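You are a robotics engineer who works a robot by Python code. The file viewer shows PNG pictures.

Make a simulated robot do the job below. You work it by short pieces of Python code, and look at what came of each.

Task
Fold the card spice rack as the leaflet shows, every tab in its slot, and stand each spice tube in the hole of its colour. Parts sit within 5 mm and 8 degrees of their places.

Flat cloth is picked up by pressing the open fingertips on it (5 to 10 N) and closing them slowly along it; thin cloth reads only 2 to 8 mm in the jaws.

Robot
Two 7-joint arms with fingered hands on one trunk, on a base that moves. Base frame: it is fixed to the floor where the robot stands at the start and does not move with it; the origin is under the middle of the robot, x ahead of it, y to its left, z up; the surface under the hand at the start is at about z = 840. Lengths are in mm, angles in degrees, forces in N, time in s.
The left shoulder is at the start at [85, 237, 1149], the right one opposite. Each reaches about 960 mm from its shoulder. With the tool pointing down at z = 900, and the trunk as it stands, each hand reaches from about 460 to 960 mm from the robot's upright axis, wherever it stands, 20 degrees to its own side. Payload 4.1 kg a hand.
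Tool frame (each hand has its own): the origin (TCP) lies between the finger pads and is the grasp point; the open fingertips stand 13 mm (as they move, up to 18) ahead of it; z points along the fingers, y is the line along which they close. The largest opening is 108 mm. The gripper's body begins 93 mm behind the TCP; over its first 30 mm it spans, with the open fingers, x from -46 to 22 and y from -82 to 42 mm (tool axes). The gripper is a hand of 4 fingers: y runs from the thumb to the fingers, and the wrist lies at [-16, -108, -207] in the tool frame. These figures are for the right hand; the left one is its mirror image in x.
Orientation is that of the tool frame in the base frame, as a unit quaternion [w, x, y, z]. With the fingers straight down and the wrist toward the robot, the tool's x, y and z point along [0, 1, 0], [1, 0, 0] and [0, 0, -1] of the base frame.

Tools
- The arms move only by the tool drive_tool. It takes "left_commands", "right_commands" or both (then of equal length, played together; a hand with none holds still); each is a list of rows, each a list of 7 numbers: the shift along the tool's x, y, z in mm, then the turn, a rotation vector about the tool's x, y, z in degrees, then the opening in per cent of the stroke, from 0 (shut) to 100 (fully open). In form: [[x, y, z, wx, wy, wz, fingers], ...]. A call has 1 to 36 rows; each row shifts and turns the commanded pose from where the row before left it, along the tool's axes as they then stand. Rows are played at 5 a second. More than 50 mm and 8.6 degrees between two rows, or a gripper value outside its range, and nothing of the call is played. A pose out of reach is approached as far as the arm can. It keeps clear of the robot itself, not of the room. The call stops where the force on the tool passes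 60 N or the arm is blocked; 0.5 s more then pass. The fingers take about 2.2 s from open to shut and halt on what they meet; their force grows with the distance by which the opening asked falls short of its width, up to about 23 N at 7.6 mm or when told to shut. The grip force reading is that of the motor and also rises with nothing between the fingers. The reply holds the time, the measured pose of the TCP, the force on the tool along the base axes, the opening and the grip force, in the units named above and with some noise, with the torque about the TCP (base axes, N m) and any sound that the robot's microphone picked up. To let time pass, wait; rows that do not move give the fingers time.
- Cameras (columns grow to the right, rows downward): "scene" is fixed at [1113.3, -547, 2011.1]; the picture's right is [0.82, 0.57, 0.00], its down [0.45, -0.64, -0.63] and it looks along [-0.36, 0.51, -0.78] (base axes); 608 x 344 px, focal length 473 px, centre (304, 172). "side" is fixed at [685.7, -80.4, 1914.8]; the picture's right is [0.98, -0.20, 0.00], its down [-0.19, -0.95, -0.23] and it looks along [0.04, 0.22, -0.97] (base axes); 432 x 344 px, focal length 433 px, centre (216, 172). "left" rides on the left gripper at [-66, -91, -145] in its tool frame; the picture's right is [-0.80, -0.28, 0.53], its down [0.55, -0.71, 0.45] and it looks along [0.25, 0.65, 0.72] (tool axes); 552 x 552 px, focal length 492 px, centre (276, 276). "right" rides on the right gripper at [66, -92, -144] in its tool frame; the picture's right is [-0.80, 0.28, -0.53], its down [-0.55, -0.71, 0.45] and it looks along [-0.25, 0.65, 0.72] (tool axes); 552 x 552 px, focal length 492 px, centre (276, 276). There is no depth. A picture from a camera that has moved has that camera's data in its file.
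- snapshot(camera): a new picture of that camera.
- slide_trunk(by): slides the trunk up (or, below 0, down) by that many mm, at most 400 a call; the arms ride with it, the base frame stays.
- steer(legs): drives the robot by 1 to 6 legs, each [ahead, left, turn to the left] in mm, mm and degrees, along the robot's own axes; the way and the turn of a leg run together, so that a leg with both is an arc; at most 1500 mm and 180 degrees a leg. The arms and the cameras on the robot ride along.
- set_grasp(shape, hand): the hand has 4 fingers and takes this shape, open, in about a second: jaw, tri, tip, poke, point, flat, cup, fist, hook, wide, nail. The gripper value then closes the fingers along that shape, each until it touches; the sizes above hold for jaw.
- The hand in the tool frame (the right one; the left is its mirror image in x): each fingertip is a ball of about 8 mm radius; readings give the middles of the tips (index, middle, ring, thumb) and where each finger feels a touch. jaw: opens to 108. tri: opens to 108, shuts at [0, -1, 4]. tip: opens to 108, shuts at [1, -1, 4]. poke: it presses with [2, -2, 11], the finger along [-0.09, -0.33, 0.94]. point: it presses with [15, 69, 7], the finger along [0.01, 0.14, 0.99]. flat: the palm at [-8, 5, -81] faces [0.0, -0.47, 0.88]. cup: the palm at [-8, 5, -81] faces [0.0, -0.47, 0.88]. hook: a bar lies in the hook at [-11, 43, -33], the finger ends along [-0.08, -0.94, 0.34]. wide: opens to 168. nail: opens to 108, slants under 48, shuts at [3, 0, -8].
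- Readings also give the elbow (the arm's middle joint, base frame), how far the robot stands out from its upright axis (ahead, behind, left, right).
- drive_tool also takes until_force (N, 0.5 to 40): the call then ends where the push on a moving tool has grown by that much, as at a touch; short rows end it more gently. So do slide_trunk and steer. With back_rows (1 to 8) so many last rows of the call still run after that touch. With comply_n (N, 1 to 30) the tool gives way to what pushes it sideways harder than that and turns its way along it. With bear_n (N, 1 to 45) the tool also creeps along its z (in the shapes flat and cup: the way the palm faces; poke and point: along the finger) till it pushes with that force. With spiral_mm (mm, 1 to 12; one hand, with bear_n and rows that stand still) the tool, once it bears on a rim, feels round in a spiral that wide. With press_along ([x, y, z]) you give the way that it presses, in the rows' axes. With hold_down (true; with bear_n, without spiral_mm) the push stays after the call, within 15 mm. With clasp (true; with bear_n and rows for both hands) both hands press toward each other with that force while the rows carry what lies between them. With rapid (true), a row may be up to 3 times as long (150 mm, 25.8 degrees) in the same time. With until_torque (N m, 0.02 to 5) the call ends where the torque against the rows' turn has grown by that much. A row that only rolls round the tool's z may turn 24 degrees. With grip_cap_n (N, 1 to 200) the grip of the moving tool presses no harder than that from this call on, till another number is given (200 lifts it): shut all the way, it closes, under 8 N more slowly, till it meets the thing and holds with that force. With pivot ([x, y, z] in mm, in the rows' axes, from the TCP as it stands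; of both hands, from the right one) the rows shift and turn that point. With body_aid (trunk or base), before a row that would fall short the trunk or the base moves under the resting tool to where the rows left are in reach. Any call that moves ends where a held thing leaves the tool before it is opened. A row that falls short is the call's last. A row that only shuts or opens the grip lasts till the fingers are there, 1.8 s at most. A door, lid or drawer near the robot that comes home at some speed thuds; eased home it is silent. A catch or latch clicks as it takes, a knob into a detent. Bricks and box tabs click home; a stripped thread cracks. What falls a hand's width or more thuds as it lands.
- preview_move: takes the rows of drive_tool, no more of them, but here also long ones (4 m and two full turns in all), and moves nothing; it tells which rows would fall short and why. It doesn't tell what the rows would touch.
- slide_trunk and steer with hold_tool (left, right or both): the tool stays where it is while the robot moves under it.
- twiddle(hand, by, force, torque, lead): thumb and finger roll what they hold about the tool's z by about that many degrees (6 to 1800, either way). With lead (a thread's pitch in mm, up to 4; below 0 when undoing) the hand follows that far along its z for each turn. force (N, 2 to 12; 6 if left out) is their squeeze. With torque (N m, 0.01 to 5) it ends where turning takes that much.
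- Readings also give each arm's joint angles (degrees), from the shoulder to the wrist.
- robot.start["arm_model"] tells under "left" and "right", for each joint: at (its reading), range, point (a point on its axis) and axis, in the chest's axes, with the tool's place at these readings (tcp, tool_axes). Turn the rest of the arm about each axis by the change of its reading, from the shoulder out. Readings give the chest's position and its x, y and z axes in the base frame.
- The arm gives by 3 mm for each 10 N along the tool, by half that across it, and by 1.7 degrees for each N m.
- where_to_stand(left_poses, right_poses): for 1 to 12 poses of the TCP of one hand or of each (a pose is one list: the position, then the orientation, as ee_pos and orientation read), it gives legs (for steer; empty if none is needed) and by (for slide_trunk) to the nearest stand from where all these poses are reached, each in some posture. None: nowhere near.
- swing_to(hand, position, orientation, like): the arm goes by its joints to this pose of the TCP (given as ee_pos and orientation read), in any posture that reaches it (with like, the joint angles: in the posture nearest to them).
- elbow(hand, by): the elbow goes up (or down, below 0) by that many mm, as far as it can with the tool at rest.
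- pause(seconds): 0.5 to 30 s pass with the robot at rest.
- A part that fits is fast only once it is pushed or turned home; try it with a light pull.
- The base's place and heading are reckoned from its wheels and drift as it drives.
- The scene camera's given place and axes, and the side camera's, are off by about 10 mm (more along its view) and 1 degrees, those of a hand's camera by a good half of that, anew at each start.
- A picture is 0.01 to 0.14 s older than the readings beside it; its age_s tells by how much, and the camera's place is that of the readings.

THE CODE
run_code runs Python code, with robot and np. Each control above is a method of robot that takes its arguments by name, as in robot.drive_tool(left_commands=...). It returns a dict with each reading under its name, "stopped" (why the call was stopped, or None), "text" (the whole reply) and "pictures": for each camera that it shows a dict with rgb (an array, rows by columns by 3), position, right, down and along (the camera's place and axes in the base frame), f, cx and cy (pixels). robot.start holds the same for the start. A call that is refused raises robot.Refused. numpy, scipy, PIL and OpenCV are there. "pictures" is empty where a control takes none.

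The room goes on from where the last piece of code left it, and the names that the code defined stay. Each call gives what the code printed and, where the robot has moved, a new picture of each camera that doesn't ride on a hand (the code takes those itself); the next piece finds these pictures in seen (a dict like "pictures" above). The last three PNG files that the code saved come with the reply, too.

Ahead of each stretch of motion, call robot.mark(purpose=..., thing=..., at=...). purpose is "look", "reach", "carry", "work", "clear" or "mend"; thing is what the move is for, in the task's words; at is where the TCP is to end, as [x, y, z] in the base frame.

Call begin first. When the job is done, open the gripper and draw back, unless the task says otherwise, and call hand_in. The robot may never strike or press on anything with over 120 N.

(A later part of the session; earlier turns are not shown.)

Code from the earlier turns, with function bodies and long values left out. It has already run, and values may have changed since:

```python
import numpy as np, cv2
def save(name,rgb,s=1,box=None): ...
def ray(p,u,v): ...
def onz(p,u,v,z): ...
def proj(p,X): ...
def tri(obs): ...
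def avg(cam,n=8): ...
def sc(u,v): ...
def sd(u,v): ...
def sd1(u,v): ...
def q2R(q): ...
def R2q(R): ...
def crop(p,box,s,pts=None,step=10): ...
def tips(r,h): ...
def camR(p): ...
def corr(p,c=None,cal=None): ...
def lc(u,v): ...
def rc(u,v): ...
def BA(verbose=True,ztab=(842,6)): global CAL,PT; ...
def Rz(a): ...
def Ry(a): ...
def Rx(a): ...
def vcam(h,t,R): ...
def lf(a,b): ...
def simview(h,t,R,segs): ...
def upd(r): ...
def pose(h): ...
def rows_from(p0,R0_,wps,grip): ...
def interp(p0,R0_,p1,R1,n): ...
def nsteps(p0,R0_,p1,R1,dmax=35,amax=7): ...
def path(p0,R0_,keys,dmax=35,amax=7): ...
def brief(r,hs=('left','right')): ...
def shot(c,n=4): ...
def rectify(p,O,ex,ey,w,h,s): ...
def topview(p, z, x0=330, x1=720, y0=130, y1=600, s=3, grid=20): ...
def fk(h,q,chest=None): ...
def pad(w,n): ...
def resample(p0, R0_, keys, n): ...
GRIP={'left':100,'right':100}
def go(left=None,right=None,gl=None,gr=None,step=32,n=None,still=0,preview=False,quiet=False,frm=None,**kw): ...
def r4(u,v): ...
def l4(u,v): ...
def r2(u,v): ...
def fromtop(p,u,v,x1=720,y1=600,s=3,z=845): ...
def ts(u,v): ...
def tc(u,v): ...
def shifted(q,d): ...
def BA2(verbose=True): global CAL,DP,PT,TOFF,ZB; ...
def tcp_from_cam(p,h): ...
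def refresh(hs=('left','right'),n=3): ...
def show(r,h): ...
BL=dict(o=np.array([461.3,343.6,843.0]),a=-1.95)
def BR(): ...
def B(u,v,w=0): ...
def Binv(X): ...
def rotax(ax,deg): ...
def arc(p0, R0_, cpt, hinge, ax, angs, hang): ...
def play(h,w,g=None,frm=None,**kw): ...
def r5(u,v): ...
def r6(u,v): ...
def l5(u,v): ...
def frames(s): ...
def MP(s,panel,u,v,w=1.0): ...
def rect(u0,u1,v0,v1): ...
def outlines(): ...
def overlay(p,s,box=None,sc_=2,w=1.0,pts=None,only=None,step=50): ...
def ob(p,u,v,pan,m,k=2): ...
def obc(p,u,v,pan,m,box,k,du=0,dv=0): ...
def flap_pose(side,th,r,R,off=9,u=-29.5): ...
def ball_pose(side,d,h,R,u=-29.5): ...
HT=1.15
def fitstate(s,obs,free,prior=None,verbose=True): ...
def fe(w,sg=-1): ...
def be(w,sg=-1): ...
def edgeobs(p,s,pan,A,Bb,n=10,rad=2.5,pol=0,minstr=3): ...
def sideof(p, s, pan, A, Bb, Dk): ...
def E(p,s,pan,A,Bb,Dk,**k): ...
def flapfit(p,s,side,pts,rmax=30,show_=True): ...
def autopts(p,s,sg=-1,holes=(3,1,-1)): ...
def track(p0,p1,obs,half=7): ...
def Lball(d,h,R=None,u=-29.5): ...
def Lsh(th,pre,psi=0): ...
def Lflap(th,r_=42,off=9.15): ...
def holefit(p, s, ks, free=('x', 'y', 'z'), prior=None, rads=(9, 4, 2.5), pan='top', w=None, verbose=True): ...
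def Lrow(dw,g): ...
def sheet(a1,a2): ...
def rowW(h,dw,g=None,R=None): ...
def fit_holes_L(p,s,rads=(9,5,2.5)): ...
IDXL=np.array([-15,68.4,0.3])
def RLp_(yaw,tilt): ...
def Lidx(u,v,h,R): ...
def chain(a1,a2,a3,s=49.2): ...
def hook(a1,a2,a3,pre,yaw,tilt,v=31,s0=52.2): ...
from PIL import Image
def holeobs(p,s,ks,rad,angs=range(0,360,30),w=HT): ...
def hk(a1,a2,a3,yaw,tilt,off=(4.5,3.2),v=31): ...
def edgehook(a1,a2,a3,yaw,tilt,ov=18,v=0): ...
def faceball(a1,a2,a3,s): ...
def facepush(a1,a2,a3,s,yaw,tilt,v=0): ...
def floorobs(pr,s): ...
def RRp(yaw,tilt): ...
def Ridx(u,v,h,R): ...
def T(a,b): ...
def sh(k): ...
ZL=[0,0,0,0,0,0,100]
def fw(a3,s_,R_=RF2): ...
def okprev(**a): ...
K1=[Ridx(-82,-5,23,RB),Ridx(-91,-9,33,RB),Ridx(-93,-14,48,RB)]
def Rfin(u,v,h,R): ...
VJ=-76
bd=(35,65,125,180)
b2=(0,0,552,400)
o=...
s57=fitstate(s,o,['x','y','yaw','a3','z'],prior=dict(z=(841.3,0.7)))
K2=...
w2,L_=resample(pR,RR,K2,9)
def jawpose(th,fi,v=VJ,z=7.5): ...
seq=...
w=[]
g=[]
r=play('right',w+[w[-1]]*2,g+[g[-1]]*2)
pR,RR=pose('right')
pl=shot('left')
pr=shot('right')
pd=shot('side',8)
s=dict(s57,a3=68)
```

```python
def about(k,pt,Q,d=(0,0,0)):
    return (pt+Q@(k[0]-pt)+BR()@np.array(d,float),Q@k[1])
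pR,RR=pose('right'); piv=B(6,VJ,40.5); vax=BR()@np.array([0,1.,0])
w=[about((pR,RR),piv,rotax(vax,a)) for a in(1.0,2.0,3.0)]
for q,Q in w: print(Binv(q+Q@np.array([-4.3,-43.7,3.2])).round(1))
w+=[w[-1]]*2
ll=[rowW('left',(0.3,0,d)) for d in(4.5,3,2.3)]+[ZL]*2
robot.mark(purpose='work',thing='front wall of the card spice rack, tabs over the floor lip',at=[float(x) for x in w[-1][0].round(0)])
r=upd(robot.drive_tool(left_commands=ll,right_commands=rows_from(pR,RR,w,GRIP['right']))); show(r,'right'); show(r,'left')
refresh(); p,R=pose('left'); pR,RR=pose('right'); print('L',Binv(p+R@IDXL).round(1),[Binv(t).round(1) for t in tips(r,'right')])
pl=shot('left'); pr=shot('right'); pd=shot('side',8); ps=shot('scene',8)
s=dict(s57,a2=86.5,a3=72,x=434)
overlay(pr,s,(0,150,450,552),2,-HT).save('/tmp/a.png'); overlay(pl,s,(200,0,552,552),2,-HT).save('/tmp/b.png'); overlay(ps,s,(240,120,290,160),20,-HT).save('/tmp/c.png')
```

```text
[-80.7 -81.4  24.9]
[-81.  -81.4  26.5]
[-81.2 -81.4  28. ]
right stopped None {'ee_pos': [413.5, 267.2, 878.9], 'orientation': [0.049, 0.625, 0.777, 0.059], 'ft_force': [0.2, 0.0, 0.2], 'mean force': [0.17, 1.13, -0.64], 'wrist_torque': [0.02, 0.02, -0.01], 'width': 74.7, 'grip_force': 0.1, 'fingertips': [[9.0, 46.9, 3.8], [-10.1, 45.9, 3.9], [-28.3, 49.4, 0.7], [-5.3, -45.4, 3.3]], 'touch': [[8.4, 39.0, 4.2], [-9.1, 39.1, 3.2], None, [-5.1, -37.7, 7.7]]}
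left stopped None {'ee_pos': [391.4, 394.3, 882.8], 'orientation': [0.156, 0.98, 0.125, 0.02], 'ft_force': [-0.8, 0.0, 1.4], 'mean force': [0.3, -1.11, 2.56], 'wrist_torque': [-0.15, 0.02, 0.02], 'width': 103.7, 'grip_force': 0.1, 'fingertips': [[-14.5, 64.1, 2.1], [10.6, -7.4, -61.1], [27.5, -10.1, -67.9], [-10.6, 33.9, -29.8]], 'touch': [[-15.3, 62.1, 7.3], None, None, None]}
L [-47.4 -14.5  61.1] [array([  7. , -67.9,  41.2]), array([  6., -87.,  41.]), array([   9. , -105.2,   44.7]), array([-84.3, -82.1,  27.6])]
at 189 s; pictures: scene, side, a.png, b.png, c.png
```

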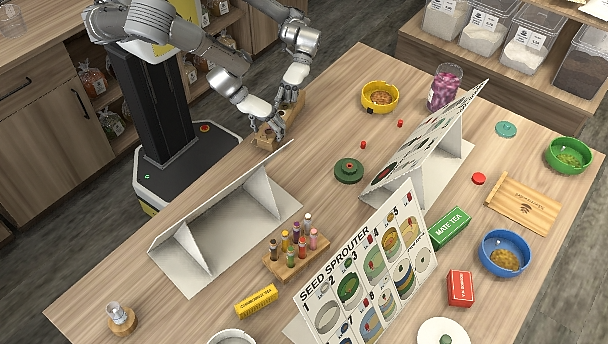

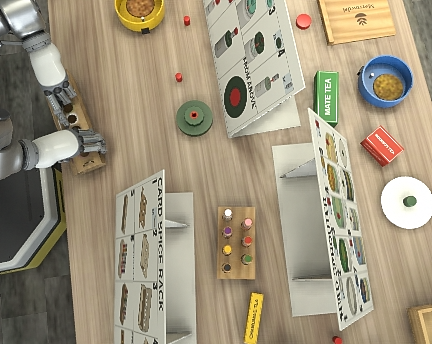

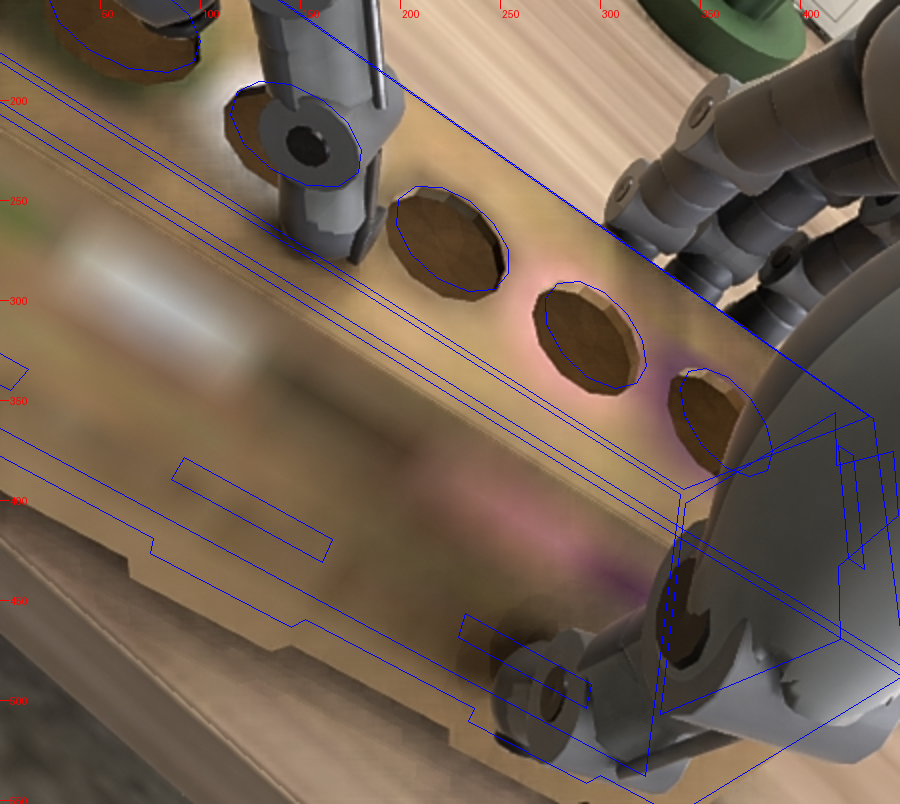

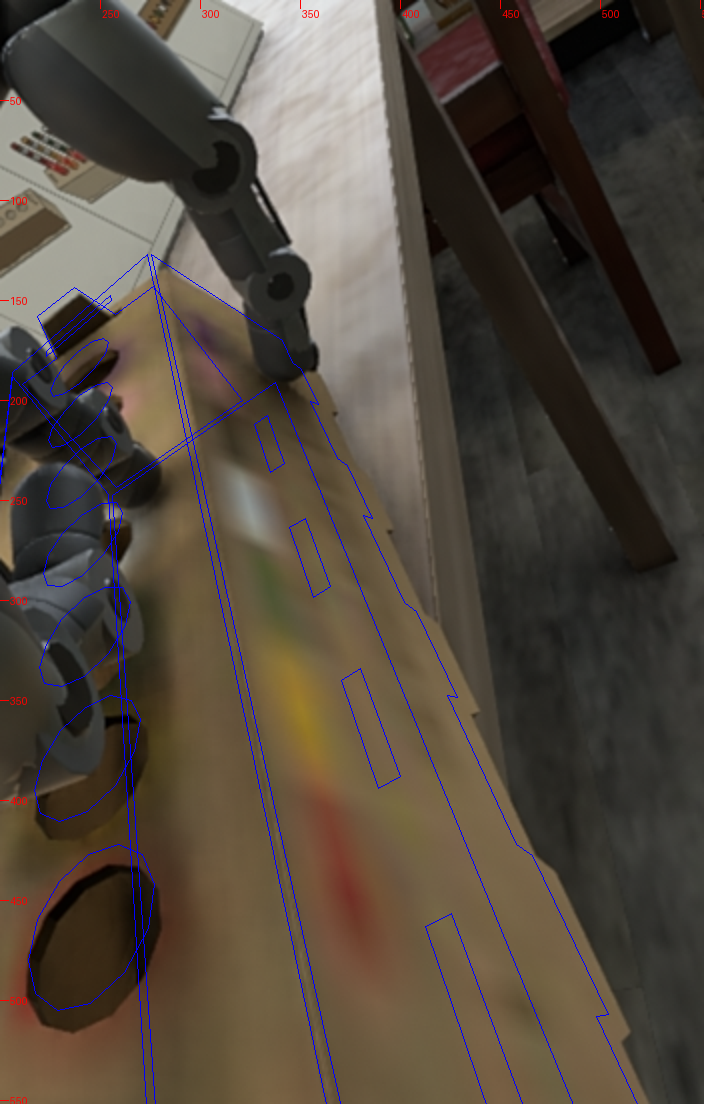

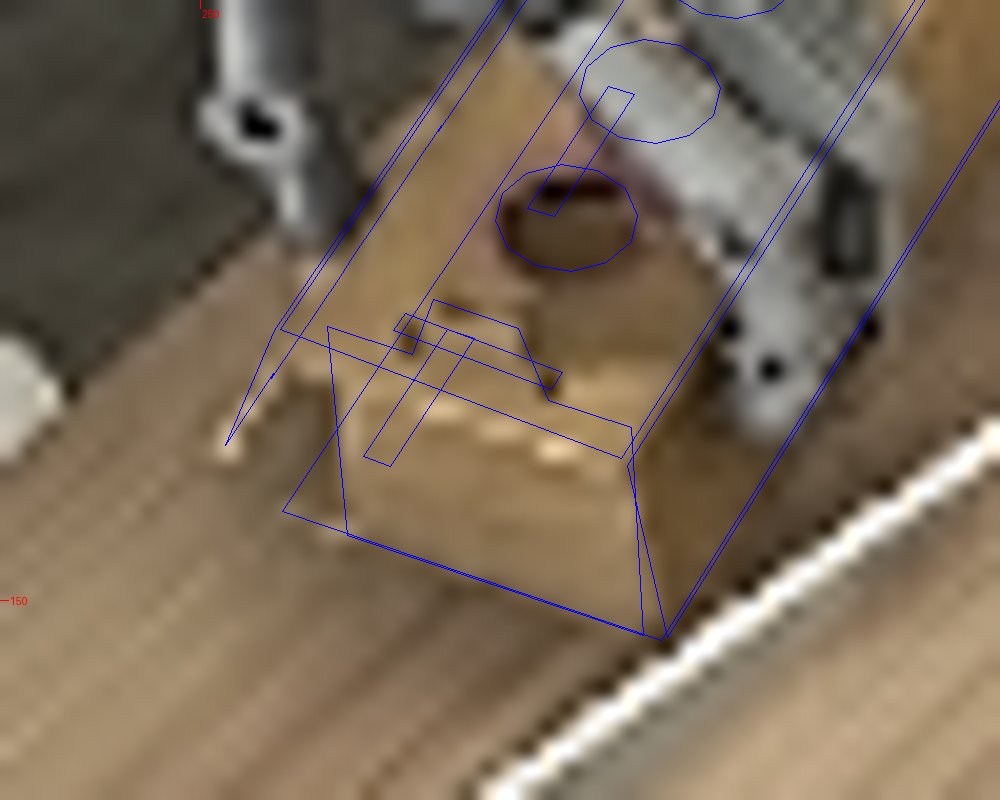

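```python
pl=shot('left',8)
c=Image.new('RGB',(1400,700))
for i,a2 in enumerate((90.5,86.5)):
    c.paste(overlay(pl,dict(s57,a2=a2,a3=67+(90.5-a2),x=434.5,z=841.3),(205,120,305,220),7,-HT),(700*i,0))
c.save('/tmp/a.png'); crop(pl,(205,120,305,220),10).save('/tmp/b.png')
```

```text
at 189 s; pictures: a.png, b.png
```

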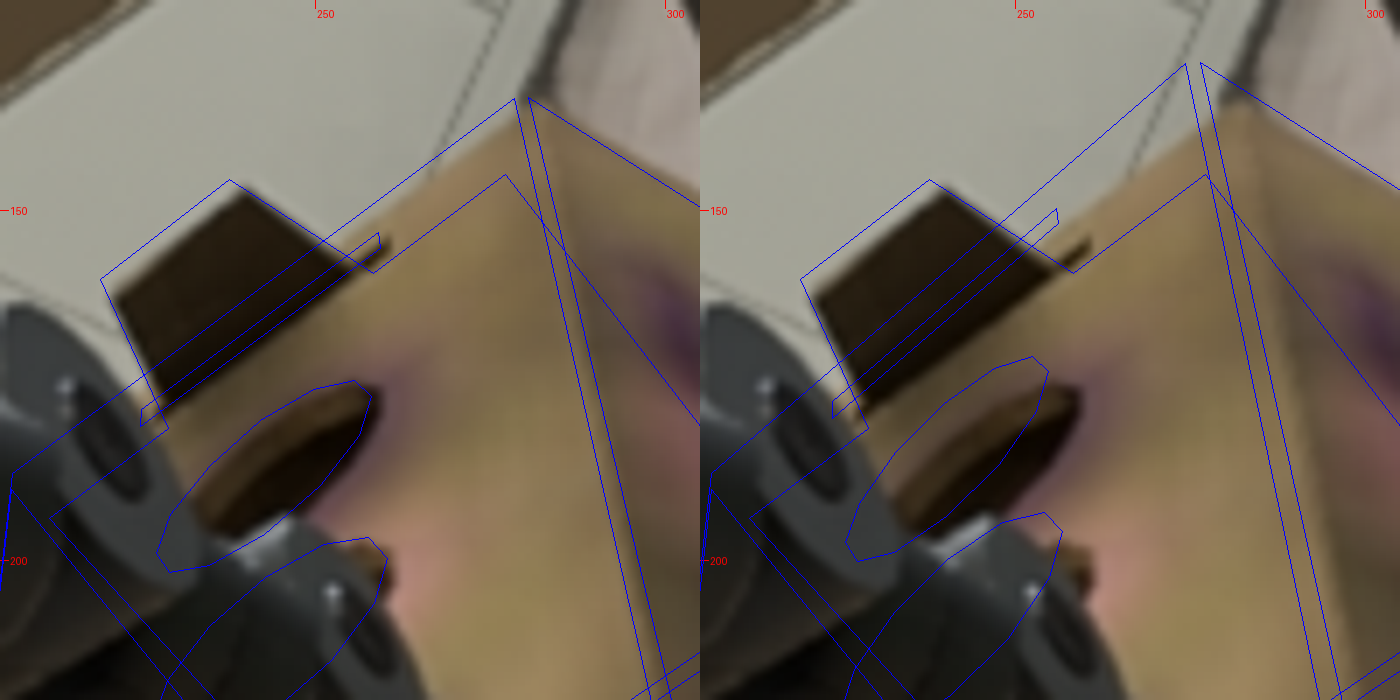

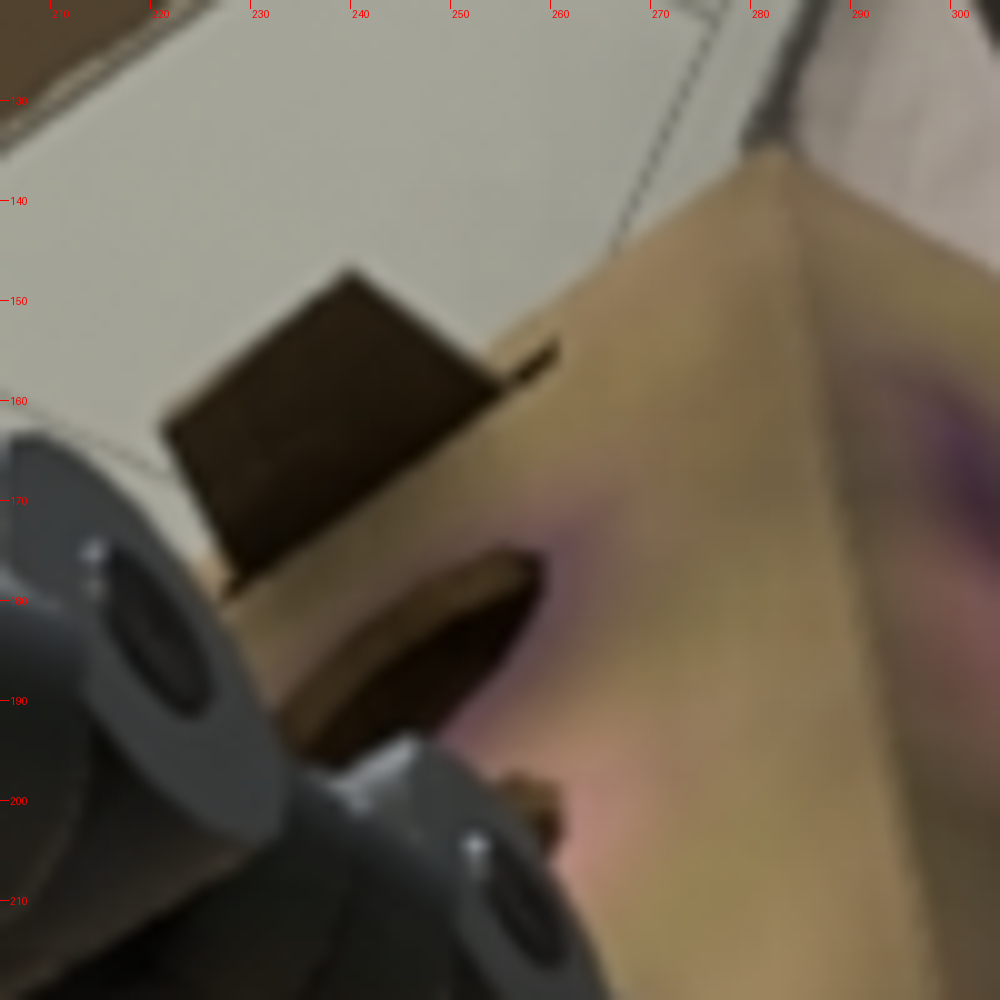

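```python
pR,RR=pose('right'); piv=B(6,VJ,40.5)
w=[about((pR,RR),piv,rotax(vax,a),(d,0,h_)) for a,d,h_ in[(0,0,0),(0.7,0.9,0.1),(1.5,1.8,0.2)]]; w+=[w[-1]]*2
g=[74.6,72.6,70.8,70.8,70.8]
ll=[rowW('left',(0,-1,3)),rowW('left',(0,-0.7,1.8))]+[ZL]*3
robot.mark(purpose='work',thing='front wall of the card spice rack, tabs over the floor lip',at=[float(x) for x in w[-1][0].round(0)])
r=upd(robot.drive_tool(left_commands=ll,right_commands=rows_from(pR,RR,w,g))); GRIP['right']=g[-1]; show(r,'right'); show(r,'left')
refresh(); p,R=pose('left'); pR,RR=pose('right'); print('L',Binv(p+R@IDXL).round(1),[Binv(t).round(1) for t in tips(r,'right')])
pl=shot('left',8); pr=shot('right'); pd=shot('side',8); ps=shot('scene',8)
c=Image.new('RGB',(1400,700))
for i,a2 in enumerate((90.5,86.5)):
    c.paste(overlay(pl,dict(s57,a2=a2,a3=72+(90.5-a2),x=433.5,z=841.3),(205,120,305,220),7,-HT),(700*i,0))
c.save('/tmp/a.png')
s=dict(s57,a2=86.5,a3=76,x=433.5,z=841.3)
overlay(pr,s,(0,150,450,552),2,-HT).save('/tmp/b.png'); overlay(ps,s,(240,120,290,160),20,-HT).save('/tmp/c.png')
```

```text
right stopped None {'ee_pos': [414.8, 267.8, 879.8], 'orientation': [0.039, 0.625, 0.778, 0.05], 'ft_force': [-0.7, 0.0, 0.4], 'mean force': [0.11, -0.09, 0.78], 'wrist_torque': [0.02, -0.02, 0.01], 'width': 76.5, 'grip_force': 0.1, 'fingertips': [[9.6, 46.6, 4.7], [-9.8, 47.0, 3.8], [-28.0, 45.4, 0.5], [-5.0, -45.4, 2.6]], 'touch': [None, None, [-27.9, 39.6, -0.2], [-5.1, -40.3, 7.7]]}
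left stopped None {'ee_pos': [391.0, 392.0, 886.7], 'orientation': [0.154, 0.98, 0.127, 0.021], 'ft_force': [0.1, 0.0, -0.9], 'mean force': [0.22, -0.15, -0.02], 'wrist_torque': [0.01, 0.0, 0.0], 'width': 0.1, 'grip_force': 0.0, 'fingertips': [[-15.3, 67.3, 0.7], [10.6, -7.4, -61.1], [27.5, -10.1, -67.9], [-10.6, 33.9, -29.8]]}
L [-48.5 -16.9  66.2] [array([  8.3, -66.9,  40. ]), array([  8.6, -86.3,  40.9]), array([   6.6, -104.5,   43.9]), array([-83.2, -81.5,  30.4])]
at 191 s; pictures: scene, side, a.png, b.png, c.png
```

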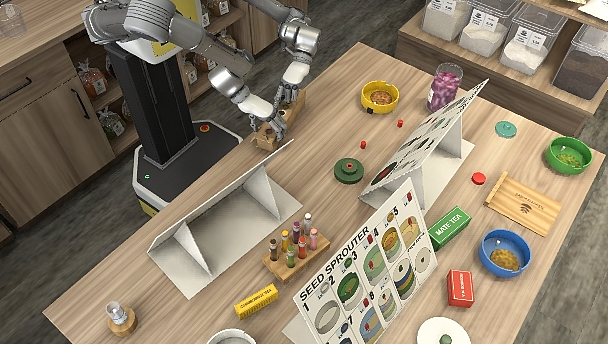

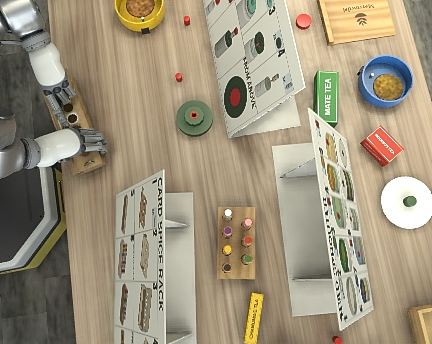

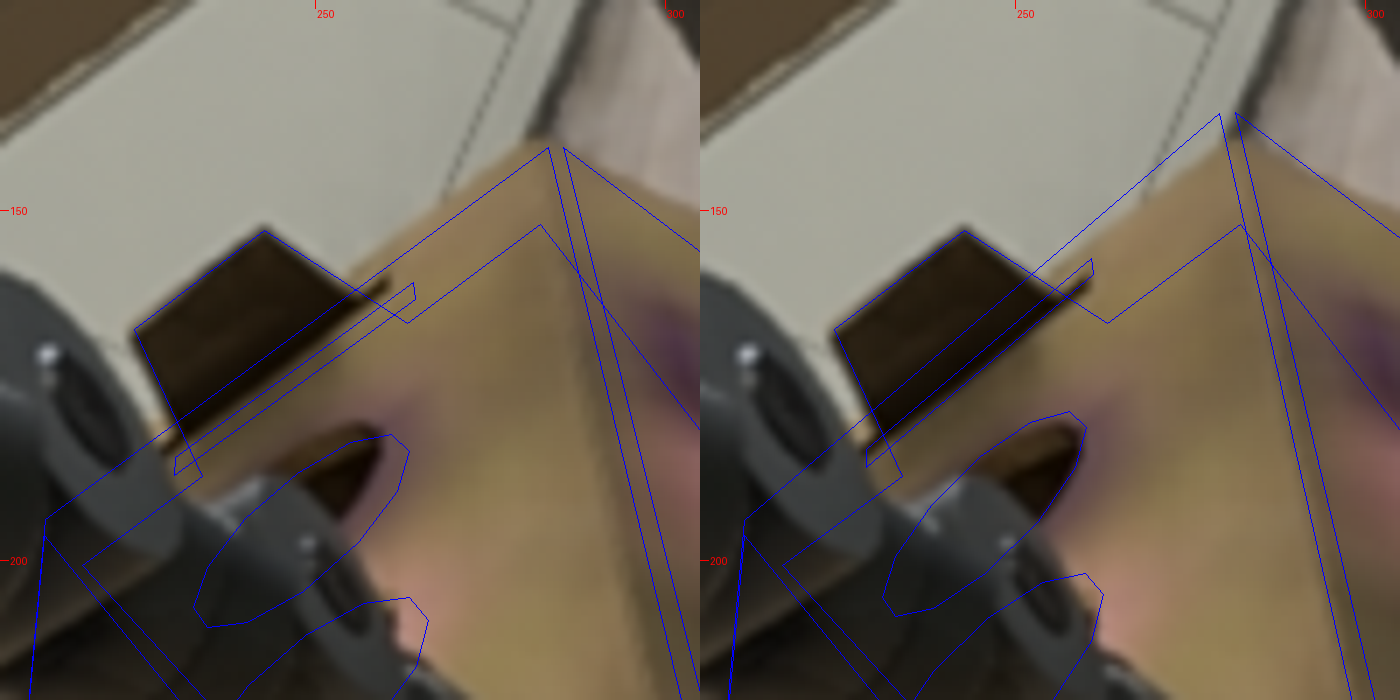

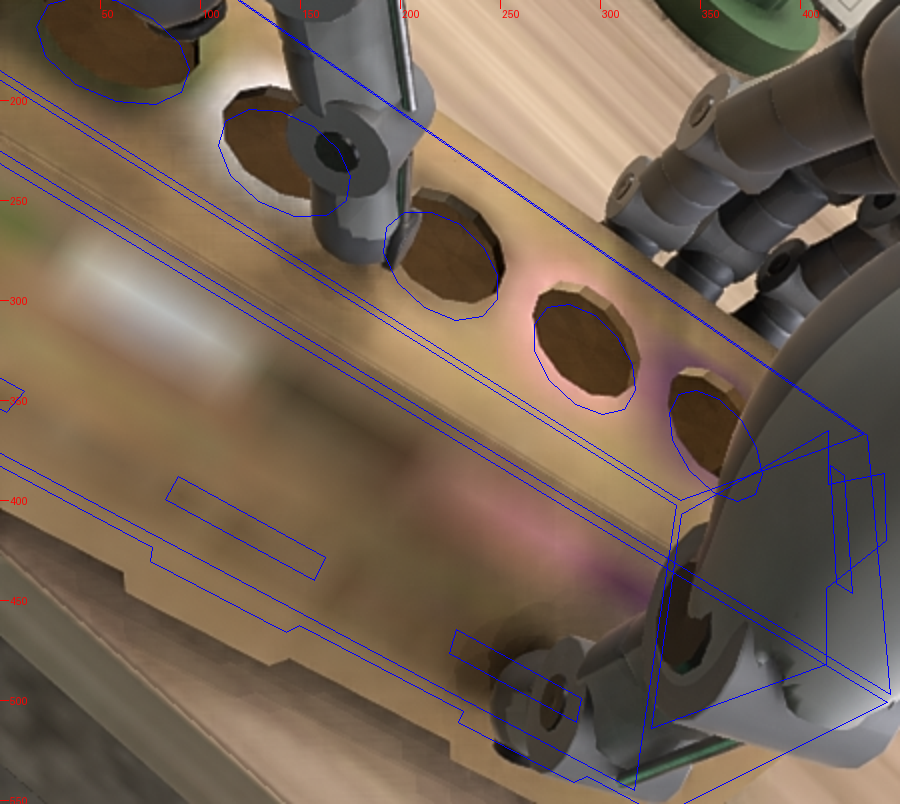

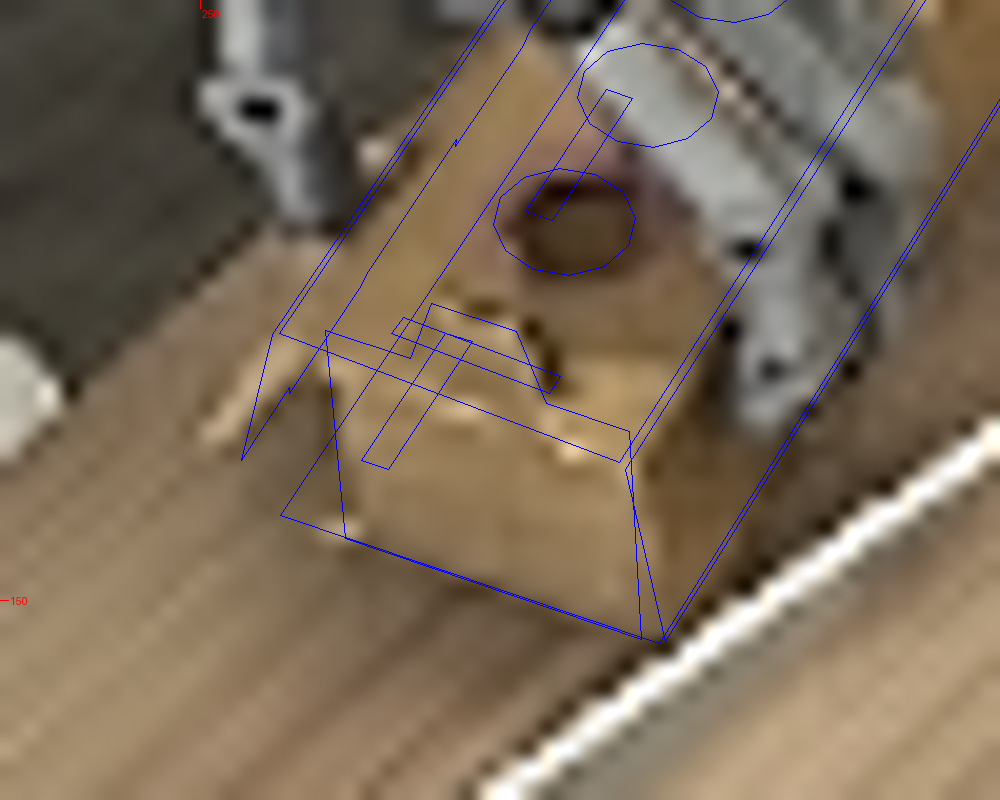

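```python
g=[66,62,58,54,50,50,50,50]
rows=[rowW('right',d,g_) for d,g_ in zip([(2,0,0.4),(2,0,0.3),(2,0,0),(1.5,0,0),(0,0,0),(0,0,0),(0,0,0),(0,0,0)],g)]
robot.mark(purpose='work',thing='front wall of the card spice rack, tabs over the floor lip',at=[float(x) for x in (pR+BR()@np.array([7.5,0,.7])).round(0)])
r=upd(robot.drive_tool(right_commands=rows,grip_cap_n=9)); GRIP['right']=50; show(r,'right'); show(r,'left')
refresh(); p,R=pose('left'); pR,RR=pose('right'); print('L',Binv(p+R@IDXL).round(1),[Binv(t).round(1) for t in tips(r,'right')])
pl=shot('left',8); pr=shot('right'); pd=shot('side',8); ps=shot('scene',8)
s=dict(s57,a2=86.5,a3=93,x=435.5,z=841.3)
overlay(pl,s,(200,100,552,552),3,-HT).save('/tmp/a.png')
overlay(pr,s,(0,150,450,552),3,-HT).save('/tmp/b.png'); overlay(ps,s,(240,120,290,160),20,-HT).save('/tmp/c.png')
```

```text
right stopped None {'ee_pos': [423.6, 268.7, 880.0], 'orientation': [0.039, 0.625, 0.778, 0.05], 'ft_force': [0.0, 0.2, 0.2], 'mean force': [-0.08, -0.02, -0.23], 'wrist_torque': [-0.04, 0.0, 0.01], 'width': 59.4, 'grip_force': 9.3, 'fingertips': [[9.1, 38.7, 4.8], [-9.7, 37.7, 3.5], [-27.2, 38.5, 1.1], [-4.1, -36.5, 2.6]], 'touch': [[8.5, 32.7, 3.2], [-8.7, 31.9, 3.6], [-26.4, 32.6, -1.0], [-3.7, -31.5, 4.5]]}
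left stopped None {'ee_pos': [391.1, 392.0, 886.6], 'orientation': [0.154, 0.98, 0.127, 0.021], 'ft_force': [-0.3, 0.5, 0.3], 'mean force': [0.06, -0.08, -0.05], 'wrist_torque': [0.03, 0.01, -0.02], 'width': 0.1, 'grip_force': 0.1, 'fingertips': [[-15.3, 67.3, 0.7], [10.6, -7.4, -61.1], [27.5, -10.1, -67.9], [-10.6, 33.9, -29.8]]}
L [-48.5 -16.9  66.2] [array([  9.3, -68.4,  39.1]), array([  8.1, -87.2,  40.2]), array([   8.6, -104.7,   42.6]), array([-65.6, -81.7,  31.7])]
at 193 s; pictures: scene, side, a.png, b.png, c.png
```

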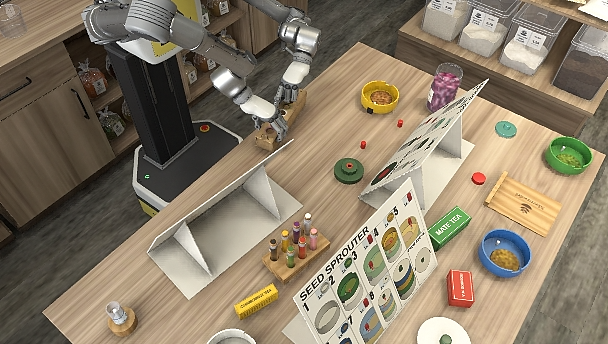

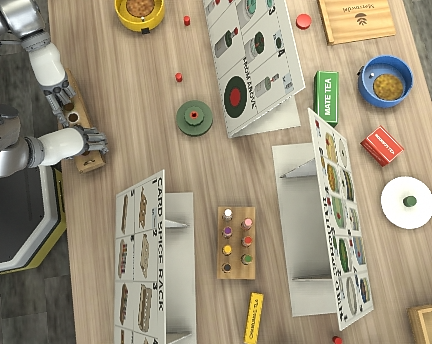

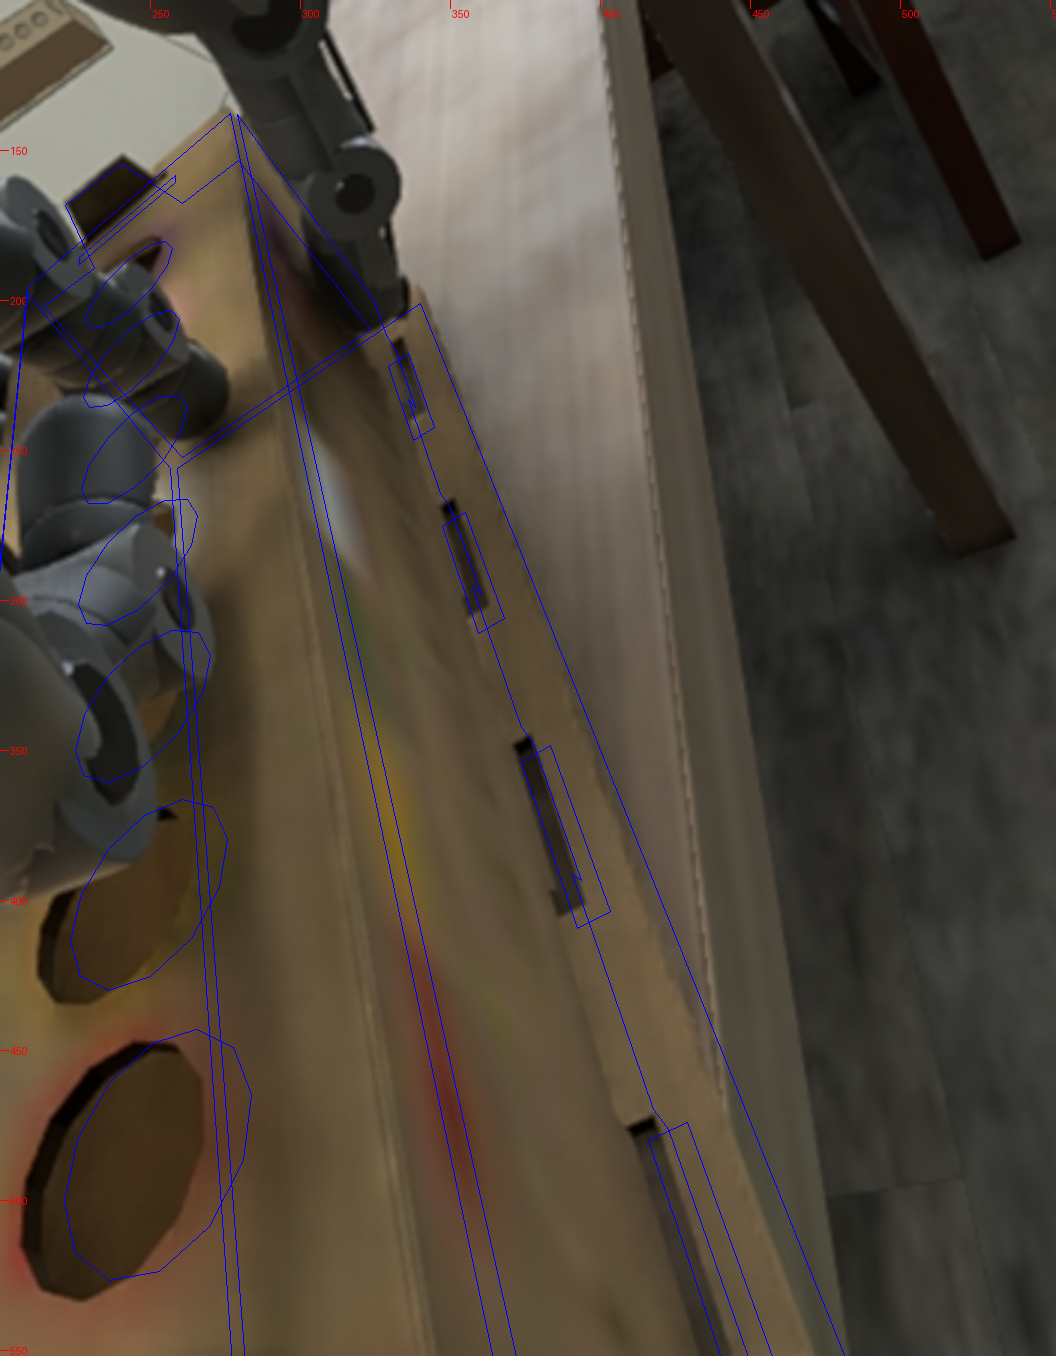

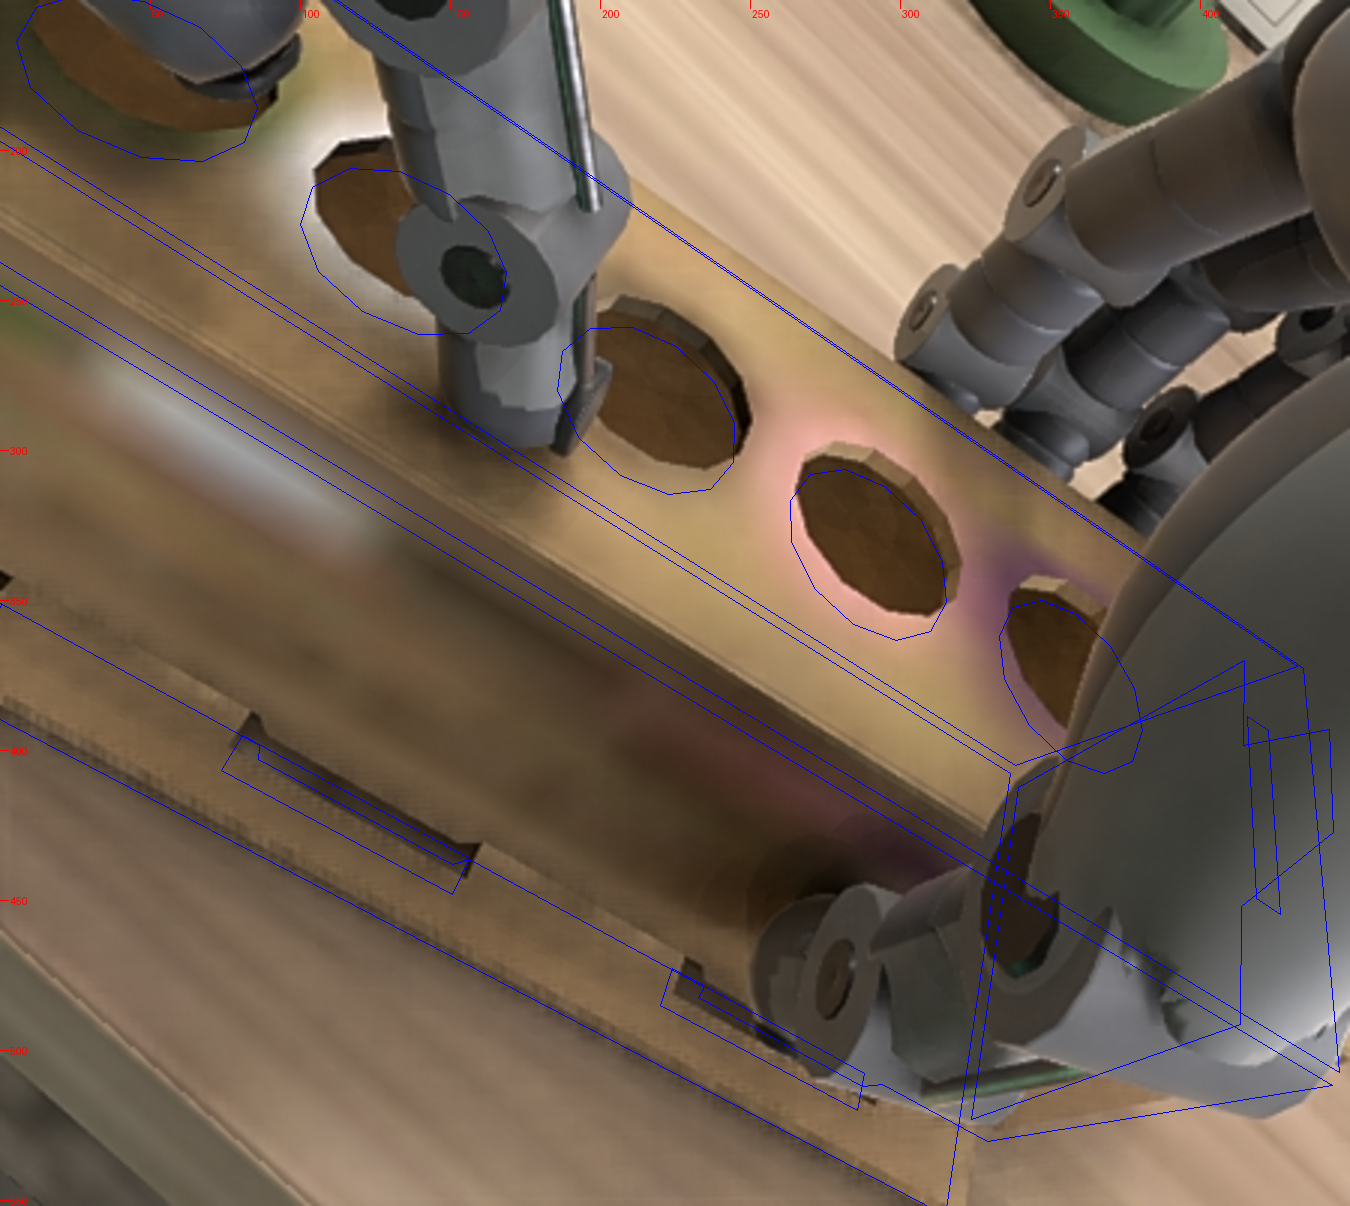

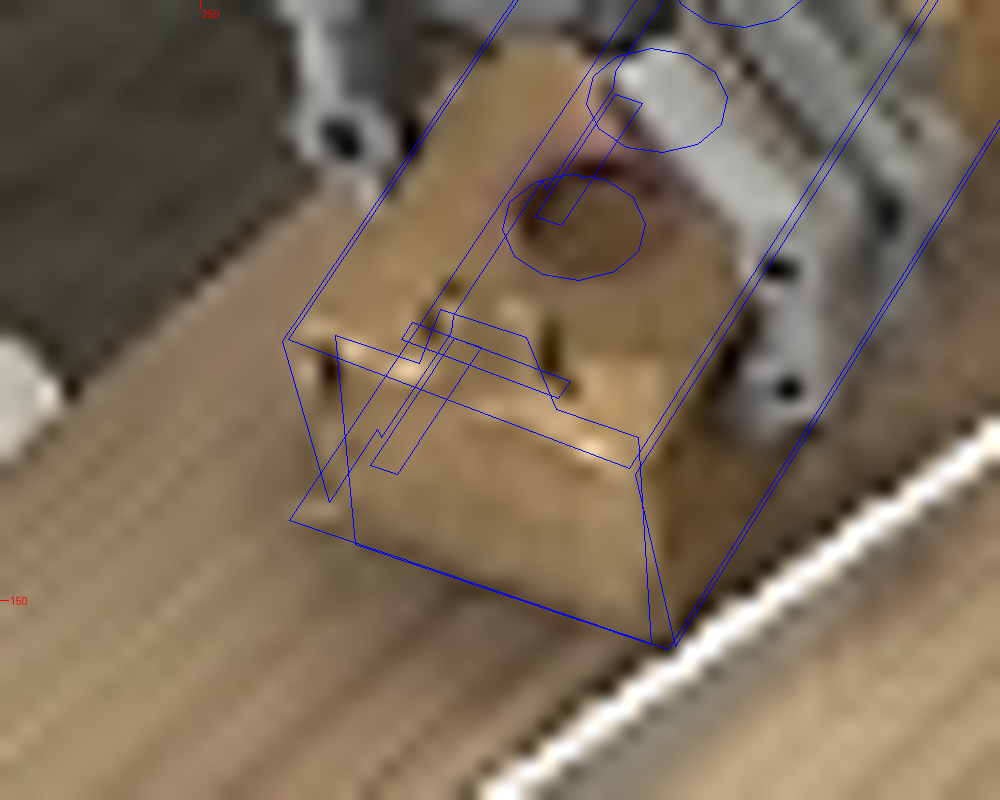

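```python
pR,RR=pose('right'); piv=B(8.5,VJ,40)
w=[about((pR,RR),piv,rotax(vax,a),(0,0,h_)) for a,h_ in[(-0.7,-0.2),(-1.5,-0.4),(-2.2,-0.6)]]; w+=[w[-1]]
ll=[rowW('left',(1,1,-3.5)),rowW('left',(0.8,0.8,-3)),rowW('left',(0.4,0.7,-2.5)),ZL]
robot.mark(purpose='work',thing='front wall of the card spice rack, tabs into the floor slots',at=[float(x) for x in (pose('left')[0]+BR()@np.array([2,2.5,-11.])).round(0)])
r=upd(robot.drive_tool(left_commands=ll,right_commands=rows_from(pR,RR,w,50))); show(r,'right'); show(r,'left')
p,R=pose('left'); dn=[float(x) for x in R.T@np.array([0,0,-1.])]
r=upd(robot.drive_tool(left_commands=[rowW('left',(0,0,-1.5)),ZL,ZL],bear_n=10,press_along=dn,hold_down=True)); show(r,'right'); show(r,'left')
refresh(); p,R=pose('left'); pR,RR=pose('right'); print('L',Binv(p+R@IDXL).round(1),[Binv(t).round(1) for t in tips(r,'right')])
pl=shot('left',8); pr=shot('right',8)
crop(pl,(280,150,480,552),3).save('/tmp/a.png'); crop(pr,(0,320,330,552),4).save('/tmp/b.png'); crop(pl,(205,120,305,220),7).save('/tmp/c.png')
```

```text
right stopped None {'ee_pos': [423.0, 269.6, 877.7], 'orientation': [0.051, 0.625, 0.776, 0.065], 'ft_force': [1.2, 0.7, -0.9], 'wrist_torque': [0.01, 0.02, -0.04], 'width': 58.9, 'grip_force': 8.4, 'fingertips': [[9.1, 38.7, 4.8], [-9.7, 37.7, 3.5], [-27.2, 38.5, 1.1], [-4.1, -36.5, 2.6]], 'touch': [[9.2, 33.0, 2.9], [-9.2, 32.1, 2.8], [-27.1, 33.7, -0.6], [-4.5, -31.2, 4.1]]}
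left stopped None {'ee_pos': [392.5, 396.0, 880.3], 'orientation': [0.159, 0.979, 0.123, 0.02], 'ft_force': [-2.1, -0.3, 5.5], 'wrist_torque': [-0.36, -0.04, -0.14], 'width': 0.1, 'grip_force': 0.0, 'fingertips': [[-14.5, 69.2, 0.1], [10.6, -7.4, -61.1], [27.5, -10.1, -67.9], [-10.6, 33.9, -29.8]], 'touch': [[-16.0, 66.7, 5.7], None, None, None]}
right stopped None {'ee_pos': [423.4, 269.6, 877.6], 'orientation': [0.052, 0.625, 0.776, 0.065], 'ft_force': [1.7, 1.2, 0.3], 'mean force': [1.05, 1.07, 0.12], 'wrist_torque': [0.01, -0.02, -0.07], 'width': 58.9, 'grip_force': 8.8, 'fingertips': [[9.1, 38.7, 4.8], [-9.0, 38.6, 4.4], [-27.2, 38.5, 1.1], [-4.1, -36.5, 2.6]], 'touch': [[9.5, 32.8, 3.2], [-9.0, 33.5, 2.8], [-27.2, 32.1, -0.6], [-4.5, -31.6, 4.3]]}
  !! heard: click, click, click, click
left stopped None {'ee_pos': [392.7, 395.4, 878.2], 'orientation': [0.163, 0.979, 0.123, 0.021], 'ft_force': [-1.1, -2.2, 8.4], 'mean force': [-1.68, -1.12, 7.52], 'still pressing with': 10, 'wrist_torque': [-0.49, -0.08, -0.11], 'width': 103.5, 'grip_force': 0.0, 'fingertips': [[-15.1, 67.5, -1.3], [10.6, -7.4, -61.1], [27.5, -10.1, -67.9], [-10.6, 33.9, -29.8]], 'touch': [[-16.0, 66.6, 4.0], None, None, None]}
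  !! heard: click, click, click, click
L [-45.5 -14.4  58.4] [array([  9.3, -67.6,  38.2]), array([  9.1, -85.7,  38.6]), array([   8.4, -103.9,   41.8]), array([-65.3, -80.6,  27.9])]
at 197 s; pictures: scene, side, a.png, b.png, c.png
```

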